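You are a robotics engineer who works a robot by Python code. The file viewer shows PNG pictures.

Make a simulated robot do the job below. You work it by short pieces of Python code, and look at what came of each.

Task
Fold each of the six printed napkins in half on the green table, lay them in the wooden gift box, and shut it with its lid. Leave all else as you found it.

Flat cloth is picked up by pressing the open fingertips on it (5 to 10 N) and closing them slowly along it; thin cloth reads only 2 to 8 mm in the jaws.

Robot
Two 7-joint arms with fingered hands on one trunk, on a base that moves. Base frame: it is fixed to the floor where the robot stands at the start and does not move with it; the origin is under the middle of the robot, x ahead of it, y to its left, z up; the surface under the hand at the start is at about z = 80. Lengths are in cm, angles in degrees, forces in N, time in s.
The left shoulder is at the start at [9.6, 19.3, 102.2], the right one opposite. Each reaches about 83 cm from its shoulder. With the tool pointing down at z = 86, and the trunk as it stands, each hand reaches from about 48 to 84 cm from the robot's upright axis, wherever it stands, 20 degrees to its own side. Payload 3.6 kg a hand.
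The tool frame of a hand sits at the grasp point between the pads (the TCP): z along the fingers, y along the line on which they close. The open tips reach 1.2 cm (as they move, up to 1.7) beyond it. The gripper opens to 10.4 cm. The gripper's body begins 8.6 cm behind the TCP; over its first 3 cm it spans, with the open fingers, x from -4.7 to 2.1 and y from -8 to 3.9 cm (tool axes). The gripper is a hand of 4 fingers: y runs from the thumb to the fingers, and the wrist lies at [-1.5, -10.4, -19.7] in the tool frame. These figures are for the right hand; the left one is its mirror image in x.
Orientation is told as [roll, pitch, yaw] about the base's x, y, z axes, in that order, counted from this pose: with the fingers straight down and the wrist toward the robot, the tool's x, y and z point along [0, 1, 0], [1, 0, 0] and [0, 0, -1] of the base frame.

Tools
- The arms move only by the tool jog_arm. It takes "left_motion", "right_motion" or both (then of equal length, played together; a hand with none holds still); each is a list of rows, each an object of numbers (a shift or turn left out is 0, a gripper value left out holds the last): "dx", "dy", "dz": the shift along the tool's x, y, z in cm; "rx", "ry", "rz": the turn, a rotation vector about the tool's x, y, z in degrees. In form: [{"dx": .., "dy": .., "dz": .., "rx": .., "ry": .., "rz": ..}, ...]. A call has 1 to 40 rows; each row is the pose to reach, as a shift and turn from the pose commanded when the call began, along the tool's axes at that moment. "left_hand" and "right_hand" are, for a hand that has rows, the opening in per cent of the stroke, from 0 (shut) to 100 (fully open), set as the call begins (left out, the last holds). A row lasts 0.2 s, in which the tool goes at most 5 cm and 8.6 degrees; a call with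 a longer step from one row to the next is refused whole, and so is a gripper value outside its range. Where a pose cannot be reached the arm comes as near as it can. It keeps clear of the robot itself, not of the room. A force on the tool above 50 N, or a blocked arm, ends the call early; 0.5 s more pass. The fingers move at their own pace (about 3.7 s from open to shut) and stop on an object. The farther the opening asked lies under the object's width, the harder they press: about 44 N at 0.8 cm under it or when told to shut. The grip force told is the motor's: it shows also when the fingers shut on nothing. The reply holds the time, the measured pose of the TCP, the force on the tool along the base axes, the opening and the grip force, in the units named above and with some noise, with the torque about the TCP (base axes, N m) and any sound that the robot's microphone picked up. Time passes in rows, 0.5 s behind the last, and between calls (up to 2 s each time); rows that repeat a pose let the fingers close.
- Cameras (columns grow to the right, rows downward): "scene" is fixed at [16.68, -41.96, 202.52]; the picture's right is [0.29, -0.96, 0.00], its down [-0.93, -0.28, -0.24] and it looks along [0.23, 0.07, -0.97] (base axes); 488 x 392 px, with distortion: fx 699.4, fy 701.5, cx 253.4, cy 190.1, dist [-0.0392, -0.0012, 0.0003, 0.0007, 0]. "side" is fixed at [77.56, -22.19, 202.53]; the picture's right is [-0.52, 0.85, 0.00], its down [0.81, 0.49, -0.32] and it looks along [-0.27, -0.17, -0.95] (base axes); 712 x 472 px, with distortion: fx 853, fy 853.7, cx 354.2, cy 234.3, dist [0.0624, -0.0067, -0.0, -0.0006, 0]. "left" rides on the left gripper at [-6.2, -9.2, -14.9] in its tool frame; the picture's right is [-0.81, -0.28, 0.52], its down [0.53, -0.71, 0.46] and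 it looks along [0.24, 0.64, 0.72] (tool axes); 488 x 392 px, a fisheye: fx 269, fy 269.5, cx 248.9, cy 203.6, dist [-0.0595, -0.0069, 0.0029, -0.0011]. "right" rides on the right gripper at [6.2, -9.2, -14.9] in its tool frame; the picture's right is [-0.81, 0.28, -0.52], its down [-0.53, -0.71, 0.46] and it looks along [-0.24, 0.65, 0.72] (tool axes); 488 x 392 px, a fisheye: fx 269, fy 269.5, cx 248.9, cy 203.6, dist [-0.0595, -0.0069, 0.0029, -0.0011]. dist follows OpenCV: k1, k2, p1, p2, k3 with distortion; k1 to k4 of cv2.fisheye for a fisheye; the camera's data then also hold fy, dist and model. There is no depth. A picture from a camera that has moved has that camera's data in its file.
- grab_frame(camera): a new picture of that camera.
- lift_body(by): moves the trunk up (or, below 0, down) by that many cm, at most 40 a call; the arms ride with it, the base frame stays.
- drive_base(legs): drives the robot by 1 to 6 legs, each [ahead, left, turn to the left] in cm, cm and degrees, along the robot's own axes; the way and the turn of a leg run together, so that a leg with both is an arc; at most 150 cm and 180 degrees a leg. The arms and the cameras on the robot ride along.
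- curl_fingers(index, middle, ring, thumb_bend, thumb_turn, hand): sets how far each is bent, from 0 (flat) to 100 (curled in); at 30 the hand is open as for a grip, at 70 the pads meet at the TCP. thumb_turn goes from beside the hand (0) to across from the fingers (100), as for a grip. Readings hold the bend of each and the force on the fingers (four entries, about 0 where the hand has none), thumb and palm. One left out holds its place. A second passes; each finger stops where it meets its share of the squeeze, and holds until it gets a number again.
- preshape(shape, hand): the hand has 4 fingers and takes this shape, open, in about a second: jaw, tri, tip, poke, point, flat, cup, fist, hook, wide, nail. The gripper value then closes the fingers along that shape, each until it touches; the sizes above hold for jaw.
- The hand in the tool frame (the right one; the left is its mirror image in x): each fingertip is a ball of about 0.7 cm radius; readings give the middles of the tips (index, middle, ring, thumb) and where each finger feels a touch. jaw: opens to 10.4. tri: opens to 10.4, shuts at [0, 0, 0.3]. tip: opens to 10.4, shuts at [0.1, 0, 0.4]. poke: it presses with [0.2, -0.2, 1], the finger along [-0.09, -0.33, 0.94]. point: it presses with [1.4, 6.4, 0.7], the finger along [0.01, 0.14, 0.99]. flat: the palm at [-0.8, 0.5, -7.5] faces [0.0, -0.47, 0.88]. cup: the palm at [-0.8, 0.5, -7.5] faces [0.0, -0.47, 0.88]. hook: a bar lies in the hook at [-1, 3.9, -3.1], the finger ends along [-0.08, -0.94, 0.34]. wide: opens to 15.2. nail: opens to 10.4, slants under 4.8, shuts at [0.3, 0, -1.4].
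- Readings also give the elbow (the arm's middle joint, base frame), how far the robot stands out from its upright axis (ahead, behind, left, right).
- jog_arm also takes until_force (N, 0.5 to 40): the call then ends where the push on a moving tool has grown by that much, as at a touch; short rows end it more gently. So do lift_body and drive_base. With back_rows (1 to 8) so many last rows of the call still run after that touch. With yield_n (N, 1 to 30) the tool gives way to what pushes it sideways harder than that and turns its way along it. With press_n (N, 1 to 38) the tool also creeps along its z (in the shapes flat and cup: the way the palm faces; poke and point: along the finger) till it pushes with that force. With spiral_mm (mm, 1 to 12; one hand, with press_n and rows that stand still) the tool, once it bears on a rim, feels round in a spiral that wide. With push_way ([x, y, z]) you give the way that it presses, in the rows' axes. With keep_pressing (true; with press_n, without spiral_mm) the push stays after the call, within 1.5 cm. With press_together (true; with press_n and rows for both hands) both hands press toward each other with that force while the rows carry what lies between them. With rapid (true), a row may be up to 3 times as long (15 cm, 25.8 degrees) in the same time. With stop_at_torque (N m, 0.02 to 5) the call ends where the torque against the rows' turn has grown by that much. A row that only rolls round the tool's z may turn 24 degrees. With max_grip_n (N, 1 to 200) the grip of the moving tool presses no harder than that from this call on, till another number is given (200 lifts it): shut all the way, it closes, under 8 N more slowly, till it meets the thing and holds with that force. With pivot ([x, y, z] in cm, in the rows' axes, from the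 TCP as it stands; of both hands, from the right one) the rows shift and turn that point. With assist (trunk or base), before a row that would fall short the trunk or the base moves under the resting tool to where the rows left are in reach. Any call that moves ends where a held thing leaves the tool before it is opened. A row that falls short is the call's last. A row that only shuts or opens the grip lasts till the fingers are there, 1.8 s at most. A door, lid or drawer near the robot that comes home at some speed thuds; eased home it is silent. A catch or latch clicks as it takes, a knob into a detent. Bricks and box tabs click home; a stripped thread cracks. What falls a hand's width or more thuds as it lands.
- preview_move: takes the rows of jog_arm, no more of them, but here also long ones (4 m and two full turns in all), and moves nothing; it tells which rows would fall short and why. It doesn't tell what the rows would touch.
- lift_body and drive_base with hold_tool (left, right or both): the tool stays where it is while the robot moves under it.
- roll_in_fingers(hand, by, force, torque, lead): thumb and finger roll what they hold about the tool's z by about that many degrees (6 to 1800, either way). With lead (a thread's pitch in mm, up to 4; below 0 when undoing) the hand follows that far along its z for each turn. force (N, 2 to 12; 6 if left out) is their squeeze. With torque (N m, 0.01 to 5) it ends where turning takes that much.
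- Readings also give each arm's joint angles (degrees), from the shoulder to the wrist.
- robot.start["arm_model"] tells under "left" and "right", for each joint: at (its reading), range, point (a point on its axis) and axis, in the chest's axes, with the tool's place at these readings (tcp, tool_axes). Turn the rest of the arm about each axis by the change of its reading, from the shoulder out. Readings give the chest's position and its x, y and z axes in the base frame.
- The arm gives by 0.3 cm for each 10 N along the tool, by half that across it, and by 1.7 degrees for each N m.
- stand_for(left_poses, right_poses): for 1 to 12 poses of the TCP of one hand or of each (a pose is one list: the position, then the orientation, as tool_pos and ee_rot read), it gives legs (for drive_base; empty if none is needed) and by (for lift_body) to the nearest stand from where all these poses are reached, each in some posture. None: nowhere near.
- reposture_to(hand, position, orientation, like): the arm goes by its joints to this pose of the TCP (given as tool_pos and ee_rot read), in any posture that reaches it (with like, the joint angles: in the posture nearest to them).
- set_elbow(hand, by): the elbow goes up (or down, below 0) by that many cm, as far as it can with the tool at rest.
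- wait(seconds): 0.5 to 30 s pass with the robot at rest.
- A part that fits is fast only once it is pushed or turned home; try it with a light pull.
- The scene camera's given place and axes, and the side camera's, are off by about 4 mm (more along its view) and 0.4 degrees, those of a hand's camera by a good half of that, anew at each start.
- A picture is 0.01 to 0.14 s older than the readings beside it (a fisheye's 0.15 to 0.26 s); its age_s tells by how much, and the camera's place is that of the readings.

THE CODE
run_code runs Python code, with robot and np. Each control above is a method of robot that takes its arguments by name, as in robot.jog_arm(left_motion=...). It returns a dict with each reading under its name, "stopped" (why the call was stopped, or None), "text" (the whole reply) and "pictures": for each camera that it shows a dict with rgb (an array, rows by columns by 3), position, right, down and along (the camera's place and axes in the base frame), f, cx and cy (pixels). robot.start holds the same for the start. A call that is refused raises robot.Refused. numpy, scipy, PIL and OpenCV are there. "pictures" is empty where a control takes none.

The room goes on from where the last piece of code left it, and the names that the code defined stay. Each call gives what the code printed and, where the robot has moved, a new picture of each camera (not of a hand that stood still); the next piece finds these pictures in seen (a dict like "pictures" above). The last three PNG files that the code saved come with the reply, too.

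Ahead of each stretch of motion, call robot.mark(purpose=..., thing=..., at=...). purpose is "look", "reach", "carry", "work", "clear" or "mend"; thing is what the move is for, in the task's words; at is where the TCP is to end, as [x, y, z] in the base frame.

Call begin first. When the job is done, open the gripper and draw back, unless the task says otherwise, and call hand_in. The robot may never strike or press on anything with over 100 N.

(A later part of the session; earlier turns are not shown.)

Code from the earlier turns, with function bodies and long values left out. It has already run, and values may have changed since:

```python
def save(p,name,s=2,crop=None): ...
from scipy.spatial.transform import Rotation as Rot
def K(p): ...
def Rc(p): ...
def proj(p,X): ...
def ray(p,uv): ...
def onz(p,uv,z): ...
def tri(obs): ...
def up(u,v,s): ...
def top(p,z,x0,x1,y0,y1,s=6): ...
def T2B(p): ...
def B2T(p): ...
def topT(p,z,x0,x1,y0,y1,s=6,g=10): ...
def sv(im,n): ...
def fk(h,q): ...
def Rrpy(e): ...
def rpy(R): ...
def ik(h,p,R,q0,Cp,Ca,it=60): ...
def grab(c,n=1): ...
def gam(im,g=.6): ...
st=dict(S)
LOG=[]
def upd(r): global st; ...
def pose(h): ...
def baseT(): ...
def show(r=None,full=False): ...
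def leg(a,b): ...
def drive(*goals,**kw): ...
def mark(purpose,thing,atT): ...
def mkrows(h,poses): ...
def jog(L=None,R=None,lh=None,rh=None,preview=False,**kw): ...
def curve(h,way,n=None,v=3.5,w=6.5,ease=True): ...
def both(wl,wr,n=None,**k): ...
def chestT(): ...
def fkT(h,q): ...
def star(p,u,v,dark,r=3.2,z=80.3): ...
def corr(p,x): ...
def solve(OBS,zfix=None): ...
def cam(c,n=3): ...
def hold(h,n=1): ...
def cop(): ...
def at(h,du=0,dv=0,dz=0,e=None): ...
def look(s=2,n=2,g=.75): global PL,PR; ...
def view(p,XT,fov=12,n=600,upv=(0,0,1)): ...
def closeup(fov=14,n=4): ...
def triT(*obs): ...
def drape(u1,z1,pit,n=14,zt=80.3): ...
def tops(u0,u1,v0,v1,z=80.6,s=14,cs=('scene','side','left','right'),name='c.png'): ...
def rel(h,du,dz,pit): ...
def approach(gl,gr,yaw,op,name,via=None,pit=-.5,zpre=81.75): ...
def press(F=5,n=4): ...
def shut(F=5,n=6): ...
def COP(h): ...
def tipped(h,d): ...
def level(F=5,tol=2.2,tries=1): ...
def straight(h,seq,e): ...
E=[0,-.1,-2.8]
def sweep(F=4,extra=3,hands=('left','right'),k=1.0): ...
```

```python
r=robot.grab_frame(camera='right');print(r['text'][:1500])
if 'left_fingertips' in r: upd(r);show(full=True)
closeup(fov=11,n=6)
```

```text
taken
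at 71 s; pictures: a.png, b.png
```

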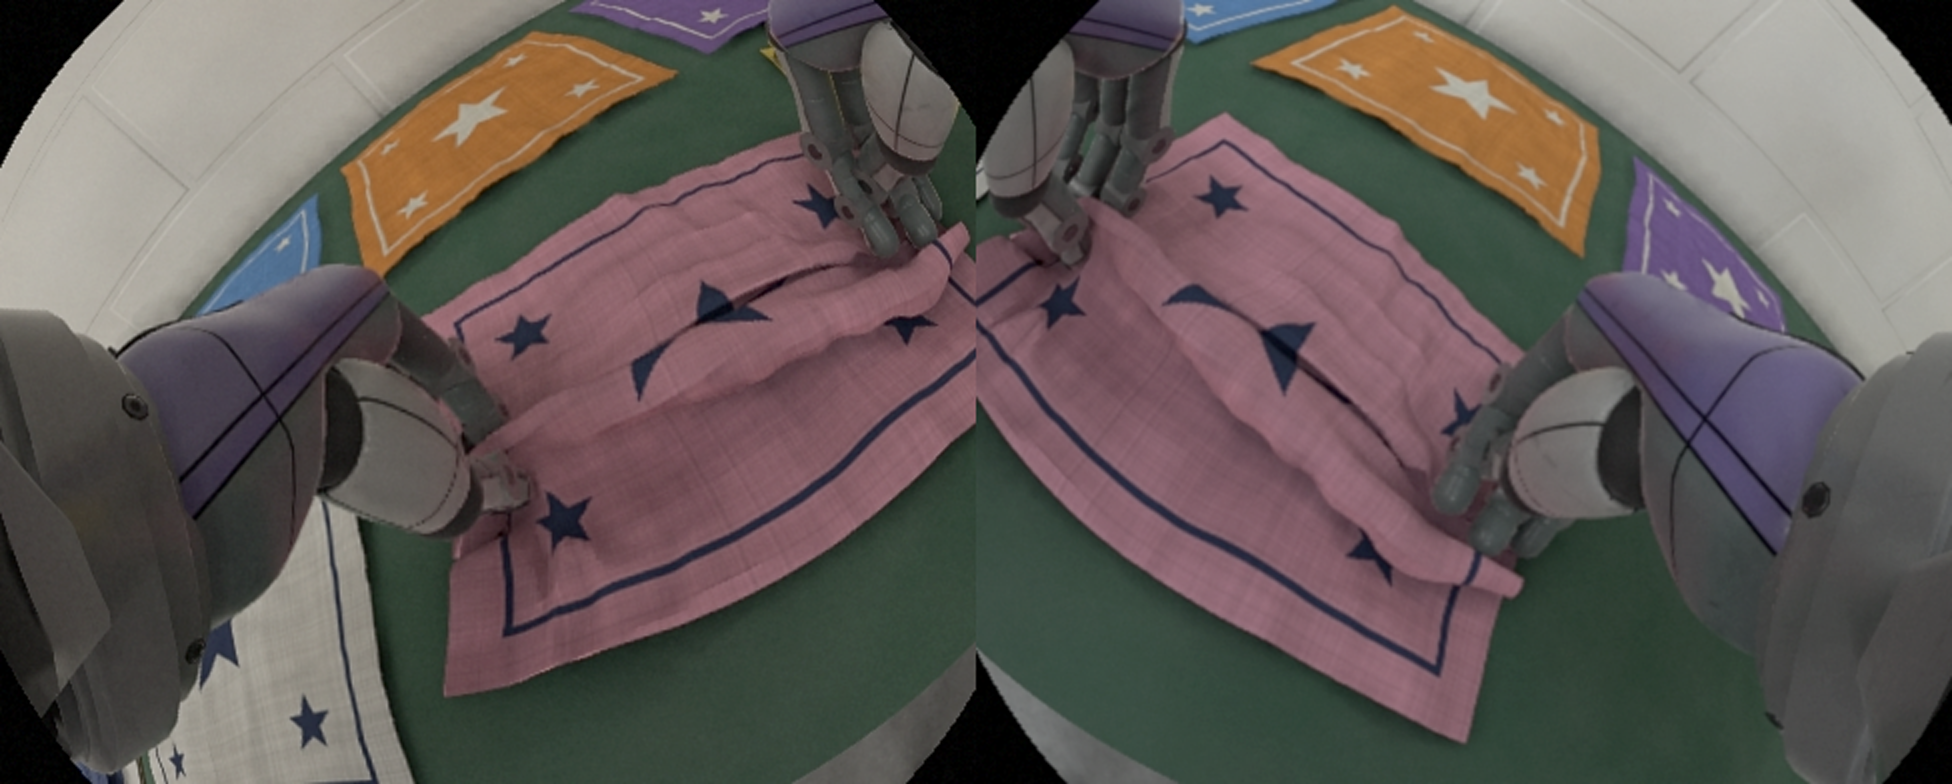

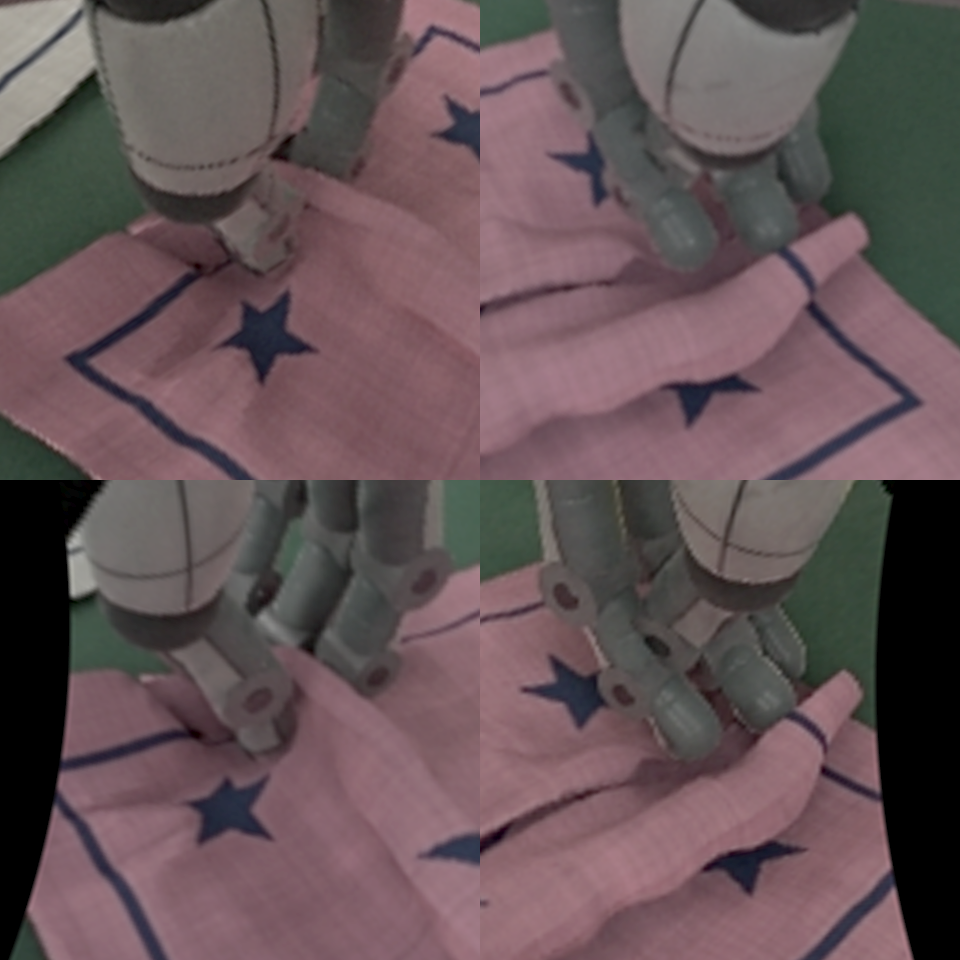

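```python
mark('mend','pink napkin',[70,30,85])
def curl(h,f=None,t=None):
    kw={}
    if f is not None: kw.update(index=f,middle=f,ring=f)
    if t is not None: kw.update(thumb_bend=t)
    return upd(robot.curl_fingers(hand=h,**kw))
r=curl('left',35,69);r=curl('right',35,69);show(full=True)
L,R=both([[63.6,40.4,83.5,0,0,-3],[70.5,39.3,85,0,0,-6]],[[62.8,22.6,83.5,0,0,-4],[67,21.8,85,0,0,-14]],n=7)
r=jog(L,R);show(full=True)
look(n=4);tops(52,84,13,47,z=80.4,s=16,cs=('scene','left','right'))
```

```text
t 73.6 stopped: None base [ 9.3 31.7  0.5] chest [ 17.   31.6 103.6] out [62.0, 29.0, 44.0, 44.0]
  left [63.2  40.6  81.18] [-0.2 -0.6 -2.9] F [-0.5 -0.2  1.9] open 4.35 grip 0.0 elb [ 43.  70. 101.] q [124  43 -90 120  51 -79  78]
     tips [[-0.59, 5.24, 0.32], [0.98, 5.14, 0.43], [2.77, 5.26, 0.05], [0.17, -0.58, 0.07]] ff [0.0, 0.0, 0.0, 0.0, 0.1, 0.0] bend [35.0, 36.0, 35.0, 67.0, 100.0]
  right [62.32 22.78 81.33] [ 0.2  0.3 -3.2] F [-3.6 -0.4  5.4] open 0.26 grip 0.0 elb [ 44.  -6. 101.] q [124  42 -90 121  51 -86  85]
     tips [[0.75, 1.31, 0.49], [-1.03, -0.48, -0.52], [-2.85, 5.29, 0.01], [0.03, 2.05, -1.0]] ff [0.1, 0.0, 0.0, 0.0, 0.1, 0.0] bend [64.0, 75.0, 35.0, 80.0, 100.0]
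t 75.5 stopped: None base [ 9.3 31.7  0.5] chest [ 17.   31.6 103.7] out [69.0, 29.0, 41.0, 42.0]
  left [70.6  39.32 84.83] [ 0.  0. -6.] F [-0.1  0.4 -0.4] open 4.67 grip 0.0 elb [ 46.  67. 103.] q [127  36 -87 101  59 -74  62]
     tips [[-0.59, 5.24, 0.32], [1.19, 5.27, 0.46], [2.77, 5.26, 0.05], [0.3, -0.85, 0.35]] ff [0.1, 0.1, 0.0, 0.0, 0.1, 0.0] bend [35.0, 36.0, 35.0, 70.0, 100.0]
  right [67.12 21.78 84.72] [ -0.2   0.4 -13.5] F [0.2 0.1 0.1] open 4.7 grip 0.0 elb [ 46.  -4. 103.] q [127  37 -87 109  55 -91  85]
     tips [[0.58, 5.2, 0.4], [-1.08, 5.32, 0.41], [-2.6, 5.32, 0.04], [-0.5, -0.95, 0.15]] ff [0.1, 0.1, 0.0, 0.0, 0.0, 0.0] bend [35.0, 35.0, 35.0, 69.0, 100.0]
at 75 s; pictures: scene, right, left, side, a.png, c.png
```

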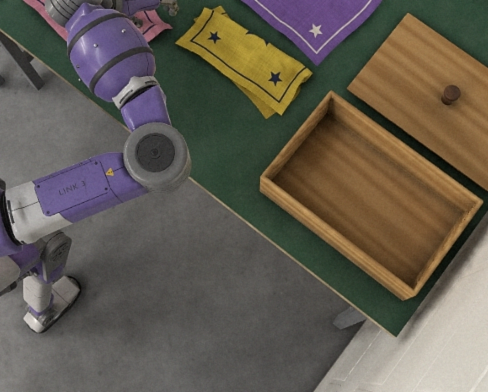

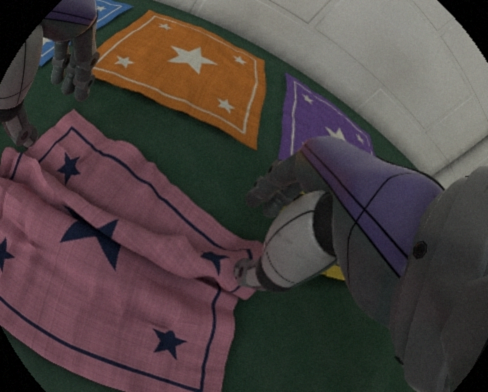

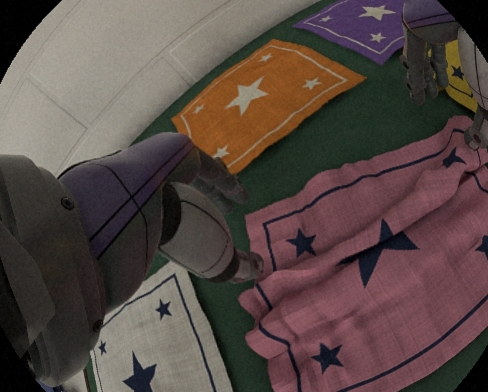

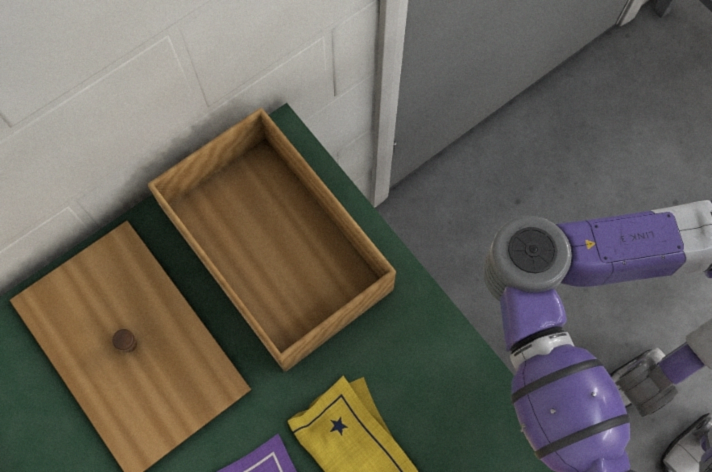

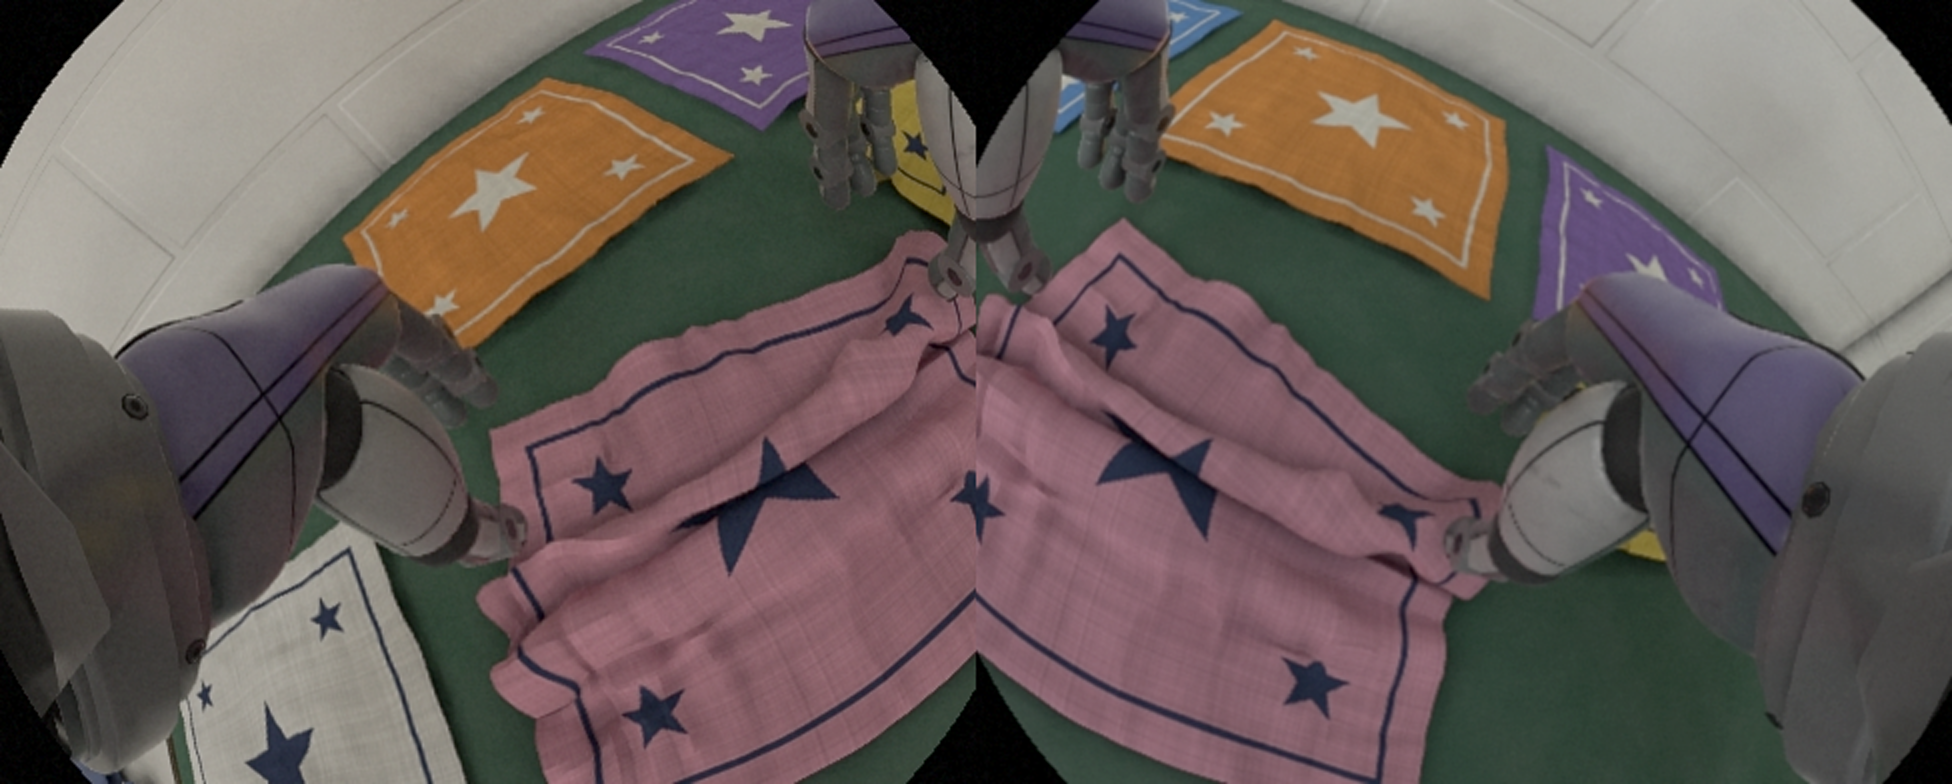

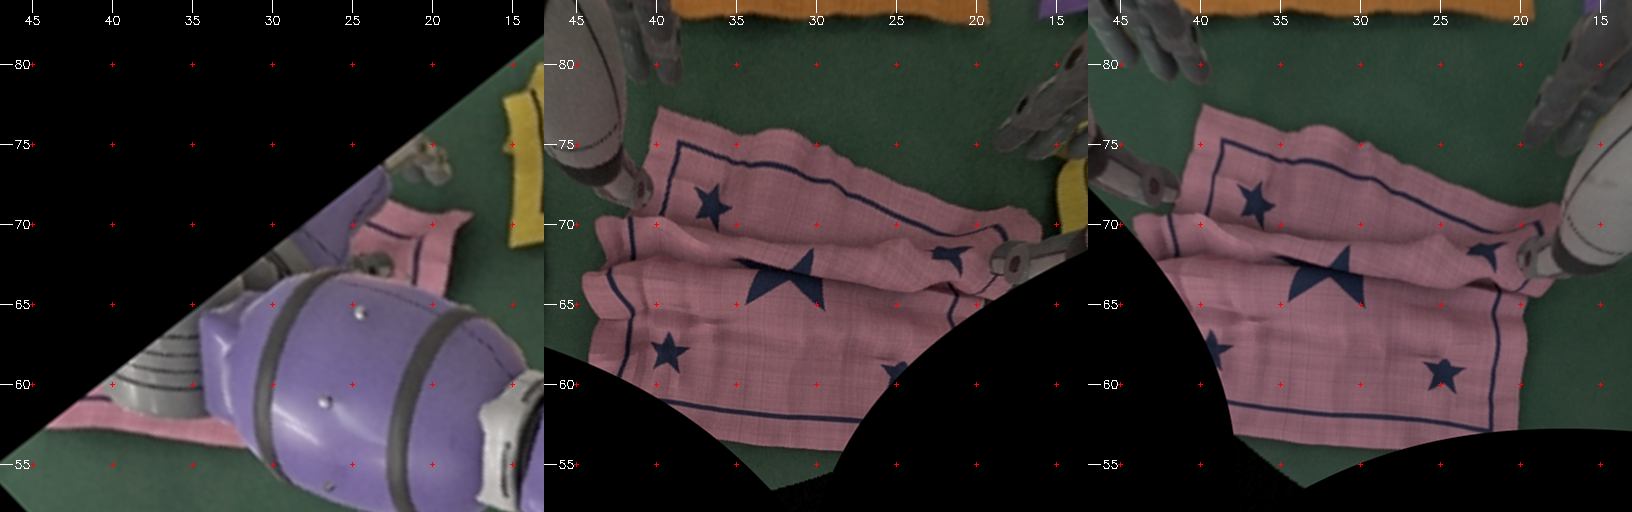

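```python
def T2(a,b): return triT((PL,up(*a,2)),(PR,up(b[0]-976,b[1],2)))
for k,a,b in [('FL corner',(491,428),(1123,218)),('FL line',(528,447),(1121,256)),('FR line',(908,259),(1475,500)),('FR star',(905,320),(1405,518)),('FL star',(606,485),(1115,338)),('valley line R',(955,345),(1413,577)),('star leg',(838,496),(1208,538))]:
    print(k,T2(a,b))
sv(gam(np.hstack([view(PL,[69,20,81],14,700),view(PR,[69,20,81],14,700),view(cam('scene',6),[69,20,81],14,700,(1,0,0))]),.7),'a.png')
```

```text
FL corner (array([77.1, 39.6, 80.8]), [array([-0.1, -0.1]), array([-0.1,  0.2])])
FL line (array([75.4, 38.6, 80.1]), [array([-0.3, -0.4]), array([-0.3,  0.5])])
FR line (array([69.5, 19.5, 81.5]), [array([-0.5, -0.8]), array([-0.4,  0.9])])
FR star (array([67.3, 22.9, 82.3]), [array([-0.7, -1.3]), array([-0.7,  1.4])])
FL star (array([71.3, 36.5, 80.2]), [array([-0., -0.]), array([-0.1,  0.1])])
valley line R (array([64.9, 22.7, 83.2]), [array([-1. , -1.9]), array([-1.,  2.])])
star leg (array([64.5, 29.7, 81.4]), [array([-0.6, -1.2]), array([-0.6,  1.3])])
at 75 s; pictures: none, as the robot has not moved
```

View /workdir/runs/start0/a.png

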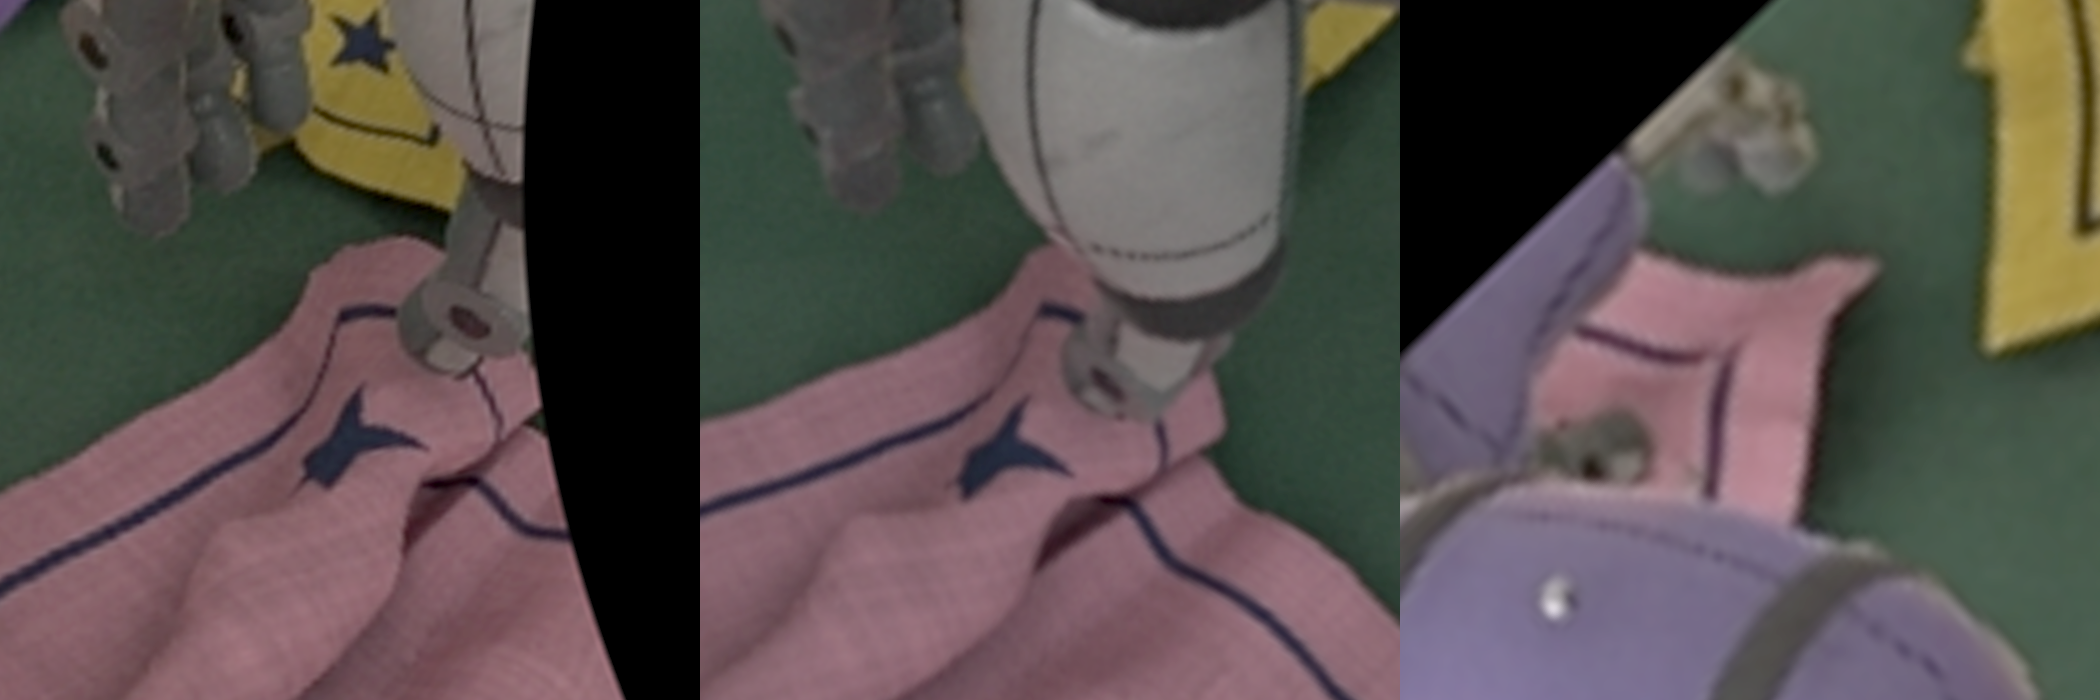

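```python
mark('mend','pink napkin',[72.6,38,81.2])
r=jog(L=curve('left',[[72.6,38.0,81.7,0,0.3,-14]],n=4))
r=jog(L=hold('left',4),press_n=6);show(full=True)
def COPt(h):
    R=Rrpy(st[h+'_ee_rot']);F=np.array(st[h+'_contact_force']);T=np.array(st[h+'_ft_torque'])
    y=R[:,1].copy();y[2]=0;y/=np.linalg.norm(y);side=np.cross([0,0,1],y)
    return round(float(-(T@side)/max(F[2],2)*100),1)
print(COPt('left'))
closeup()
```

```text
t 78.2 stopped: None base [ 9.3 31.7  0.5] chest [ 17.   31.6 103.7] out [71.0, 29.0, 40.0, 42.0]
  left [72.6  37.95 81.18] [ -0.   -0.1 -14. ] F [-2.  -0.   5.5] open 4.47 grip 3.3 elb [ 46.  66. 101.] q [123  33 -88  94  58 -66  53]
     tips [[-0.59, 5.24, 0.32], [1.19, 5.27, 0.46], [2.77, 5.26, 0.05], [0.21, -0.74, 0.07]] ff [0.0, 5.7, 0.0, 0.0, 0.0, 0.0] bend [35.0, 36.0, 35.0, 69.0, 100.0]
  right [67.03 21.78 84.78] [ -0.2   0.3 -14. ] F [-0.   0.1  0. ] open 4.7 grip 0.2 elb [ 46.  -4. 103.] q [127  36 -87 109  55 -91  86]
     tips [[0.58, 5.2, 0.4], [-1.08, 5.32, 0.41], [-2.6, 5.32, 0.04], [-0.5, -0.95, 0.15]] ff [0.0, 0.1, 0.0, 0.0, 0.0, 0.0] bend [35.0, 35.0, 35.0, 69.0, 100.0]
  > left_touch: [-, [0.87, 5.28, 1.19], -, -]
5.3
at 78 s; pictures: scene, left, side, a.png, b.png
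```

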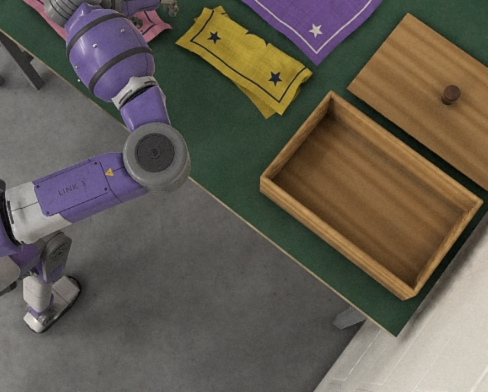

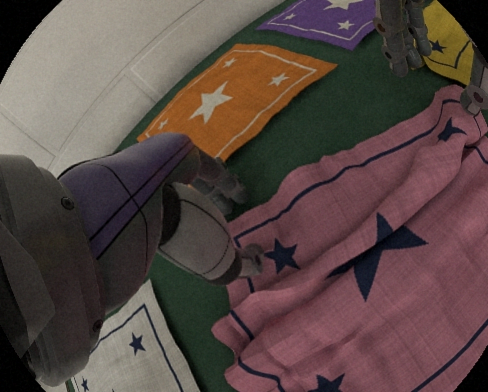

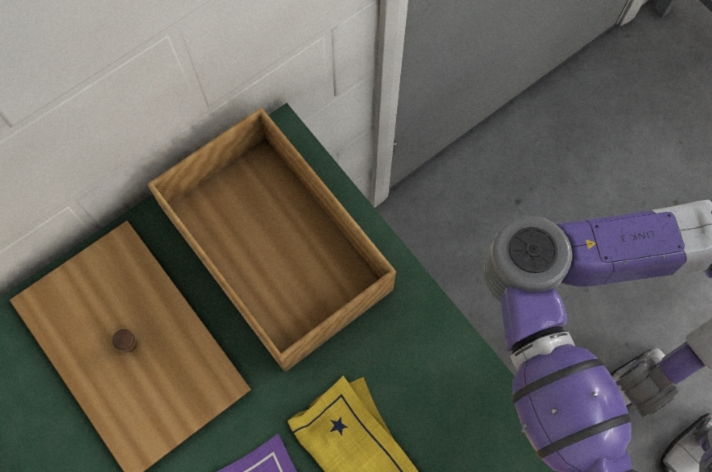

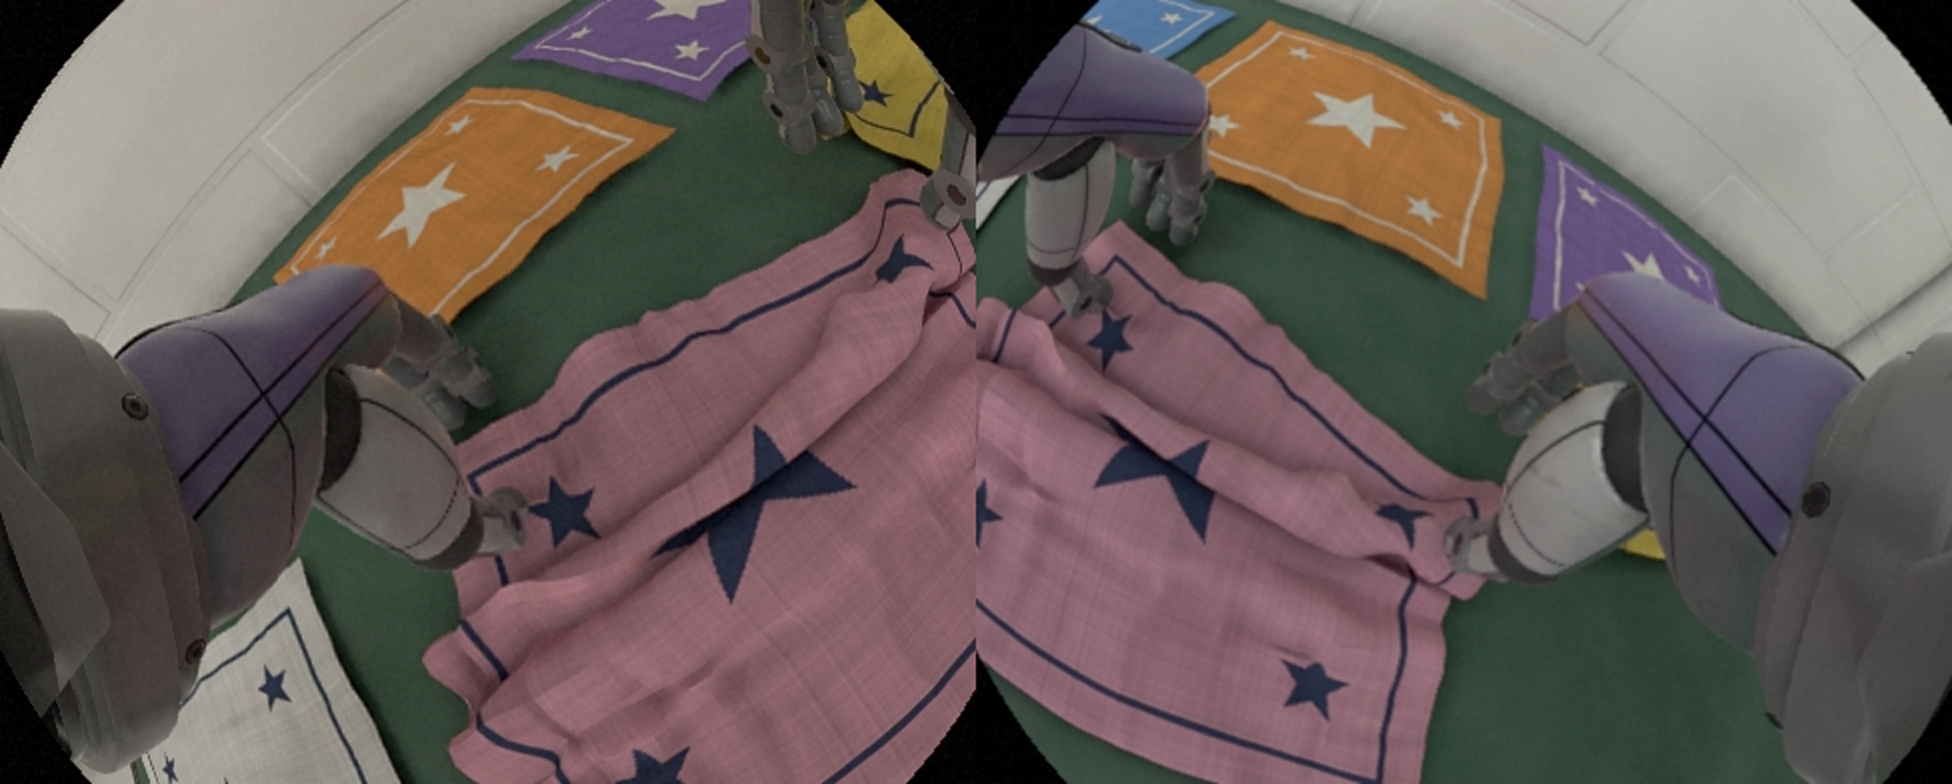

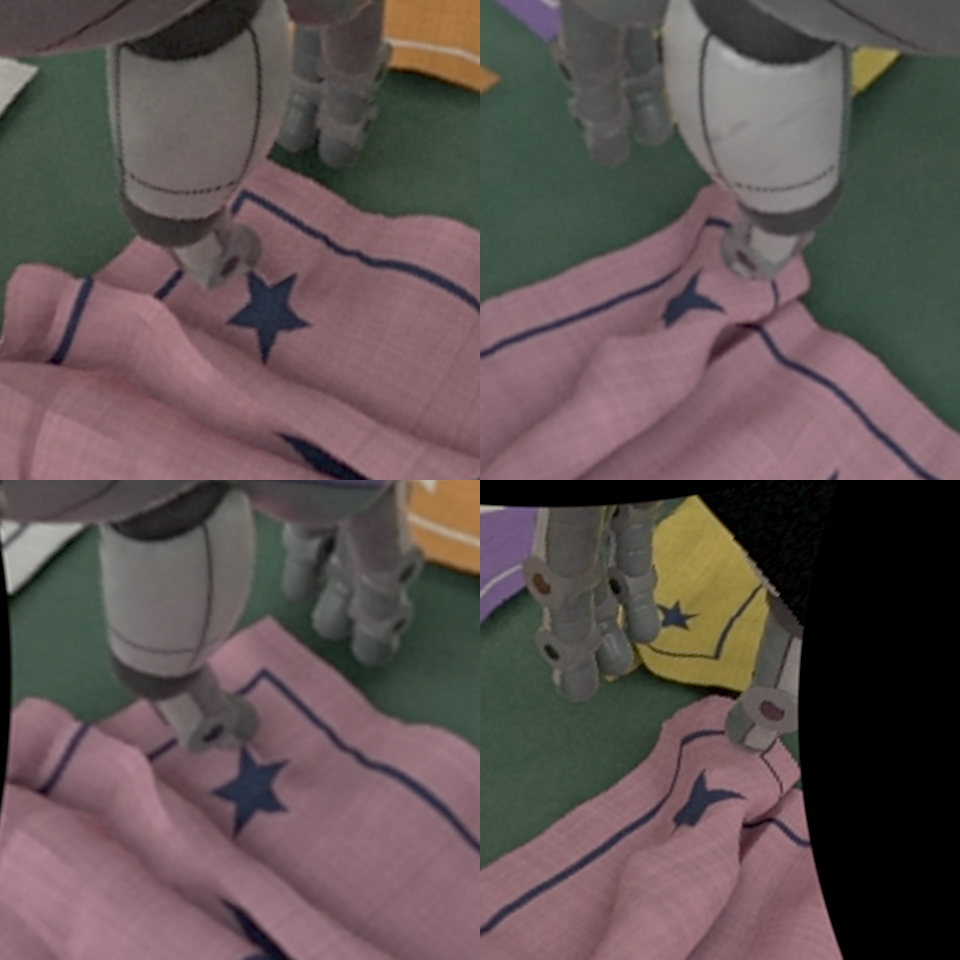

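```python
def tipT(h,d):
    p,R=pose(h);return (p,R@Rot.from_euler('x',d,degrees=True).as_matrix())
print(rpy(tipT('left',-1.5)[1]))
r=jog(L=[tipT('left',-1.5)]*4,press_n=6);show(full=True);print(COPt('left'))
```

```text
[  0.   -1.6 -14. ]
t 79.5 stopped: None base [ 9.3 31.7  0.5] chest [ 17.   31.6 103.7] out [71.0, 29.0, 41.0, 42.0]
  left [72.66 37.89 81.14] [ -0.   -1.3 -14.2] F [-0.  -1.1  6.3] open 4.29 grip 3.4 elb [ 46.  66. 101.] q [122  34 -88  95  57 -65  54]
     tips [[-0.59, 5.24, 0.32], [1.09, 4.47, 0.38], [2.77, 5.26, 0.05], [0.17, -0.57, 0.07]] ff [0.2, 0.9, 0.0, 0.0, 4.4, 0.0] bend [35.0, 41.0, 35.0, 72.0, 100.0]
  right [67.03 21.76 84.78] [ -0.2   0.3 -14. ] F [-0.   0.1 -0.1] open 4.7 grip 0.1 elb [ 46.  -4. 103.] q [127  36 -87 109  55 -91  86]
     tips [[0.58, 5.2, 0.4], [-1.08, 5.32, 0.41], [-2.6, 5.32, 0.04], [-0.5, -0.95, 0.15]] ff [0.1, 0.1, 0.0, 0.0, 0.0, 0.0] bend [35.0, 35.0, 35.0, 69.0, 100.0]
  > left_touch: [-, [0.9, 4.62, 1.19], -, [-0.19, -0.7, 1.09]]
2.5
at 79 s; pictures: scene, side
```

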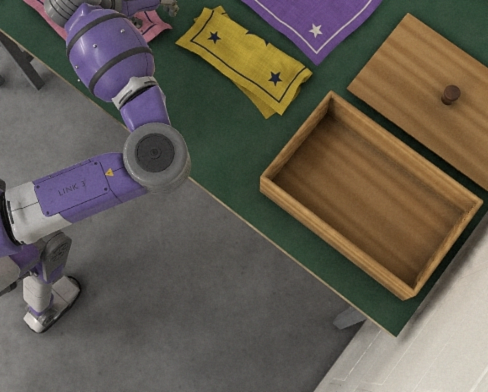

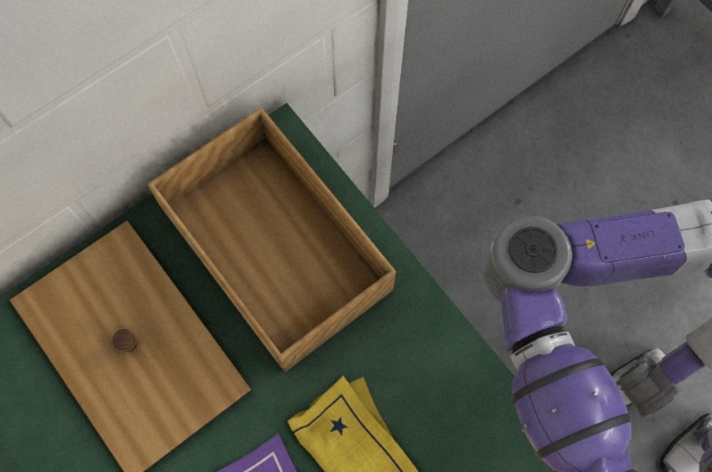

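```python
mark('work','pink napkin',[72.6,38,81.2])
r=curl('left',74);show(full=True);print(COPt('left'))
closeup(fov=11)
```

```text
t 80.8 stopped: None base [ 9.3 31.7  0.5] chest [ 17.   31.6 103.7] out [70.0, 29.0, 41.0, 42.0]
  left [72.67 37.88 81.21] [ -0.1  -1.2 -14.2] F [ 1.  -1.4  6.9] open 0.0 grip 3.0 elb [ 46.  66. 101.] q [122  34 -88  95  57 -65  53]
     tips [[-0.56, -0.16, -0.2], [1.11, 2.71, 0.32], [2.64, -0.07, -0.71], [0.3, -0.8, 0.24]] ff [0.0, 0.0, 0.0, 0.0, 5.6, 0.1] bend [74.0, 55.0, 74.0, 69.0, 100.0]
  right [67.03 21.76 84.77] [ -0.2   0.3 -14. ] F [-0.   0.1 -0.1] open 4.7 grip 0.1 elb [ 46.  -4. 103.] q [127  36 -87 109  55 -91  86]
     tips [[0.58, 5.2, 0.4], [-1.08, 5.32, 0.41], [-2.6, 5.32, 0.04], [-0.5, -0.95, 0.15]] ff [0.0, 0.0, 0.1, 0.0, 0.1, 0.0] bend [35.0, 35.0, 35.0, 69.0, 100.0]
  > left_touch: [-, -, -, [0.03, -0.83, 0.69]]
0.3
at 81 s; pictures: scene, left, side, a.png, b.png
```

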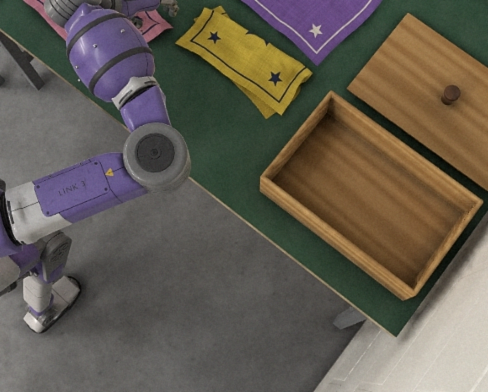

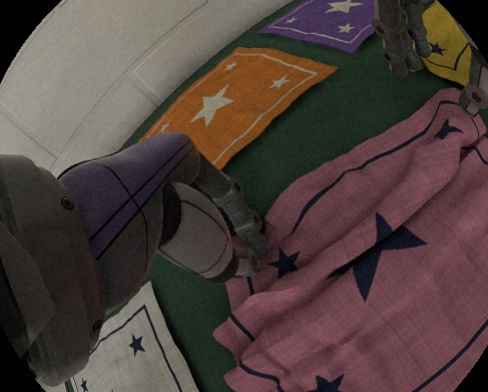

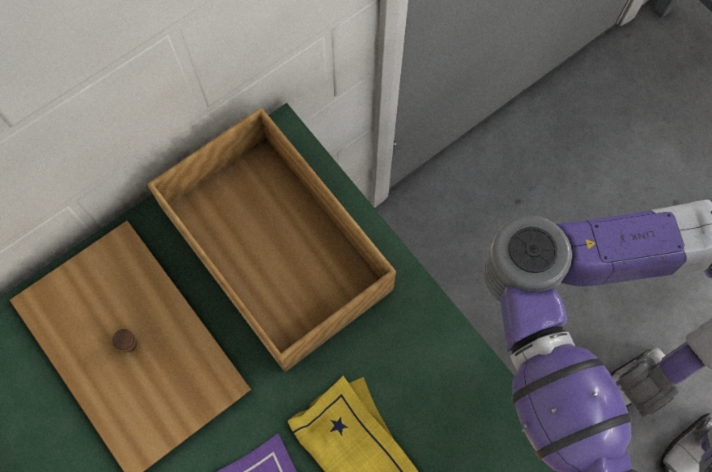

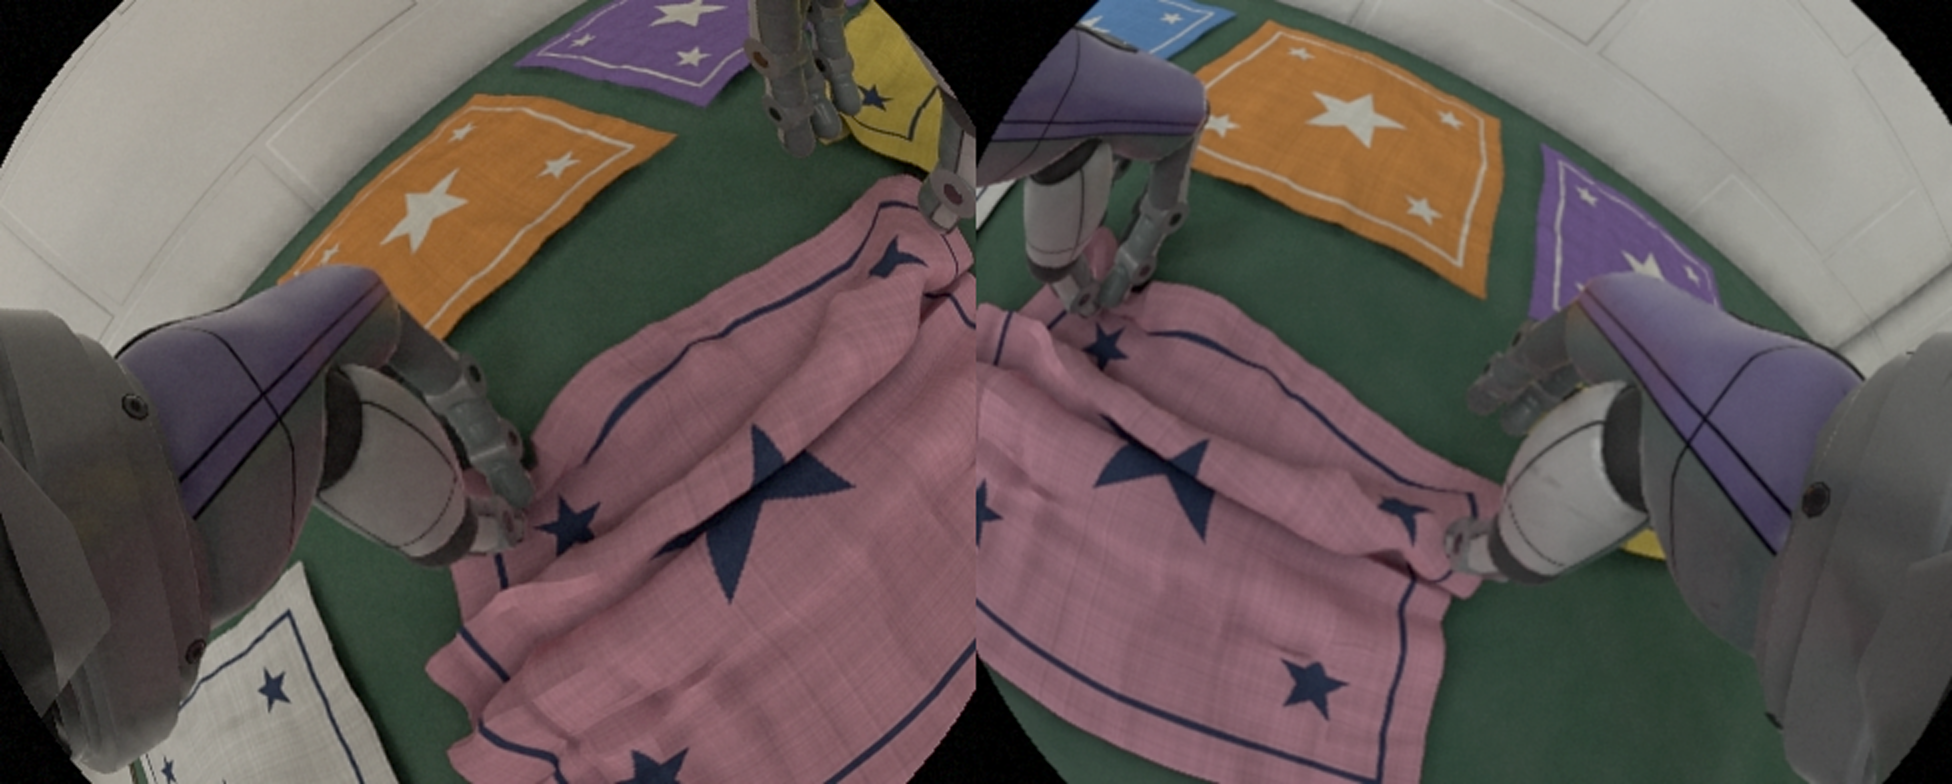

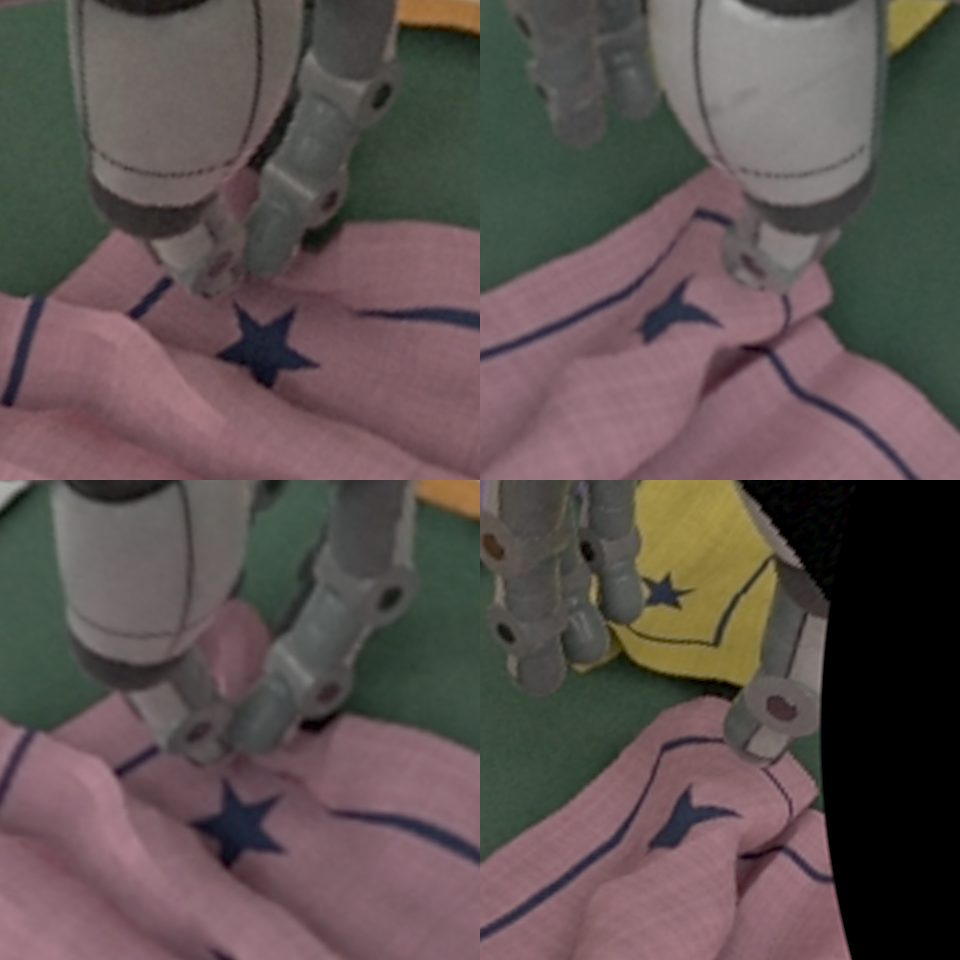

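```python
p,Rm=pose('left')
r=jog(L=[(p+[0,0,.22],Rm)]*5,lh=0);show(full=True)
closeup(fov=11)
```

```text
t 82.5 stopped: None base [ 9.3 31.7  0.5] chest [ 17.   31.6 103.7] out [69.0, 29.0, 41.0, 42.0]
  left [72.6  37.96 81.32] [  0.   -1.1 -14.1] F [ 0.4 -0.   6.1] open 0.0 grip 0.1 elb [ 46.  66. 101.] q [123  34 -88  95  57 -66  53]
     tips [[-0.65, 0.03, 0.38], [1.15, 0.82, 0.52], [2.66, 0.01, 0.02], [0.26, -0.49, 0.38]] ff [0.0, 0.1, 0.0, 0.0, 0.1, 0.0] bend [70.0, 68.0, 72.0, 70.0, 100.0]
  right [67.05 21.78 84.78] [ -0.2   0.3 -14. ] F [-0.   0.1 -0.1] open 4.7 grip 0.0 elb [ 46.  -4. 103.] q [127  36 -87 109  55 -91  86]
     tips [[0.58, 5.2, 0.4], [-1.08, 5.32, 0.41], [-2.6, 5.32, 0.04], [-0.5, -0.95, 0.15]] ff [0.0, 0.0, 0.0, 0.0, 0.1, 0.1] bend [35.0, 35.0, 35.0, 69.0, 100.0]
at 83 s; pictures: scene, side, a.png, b.png
```

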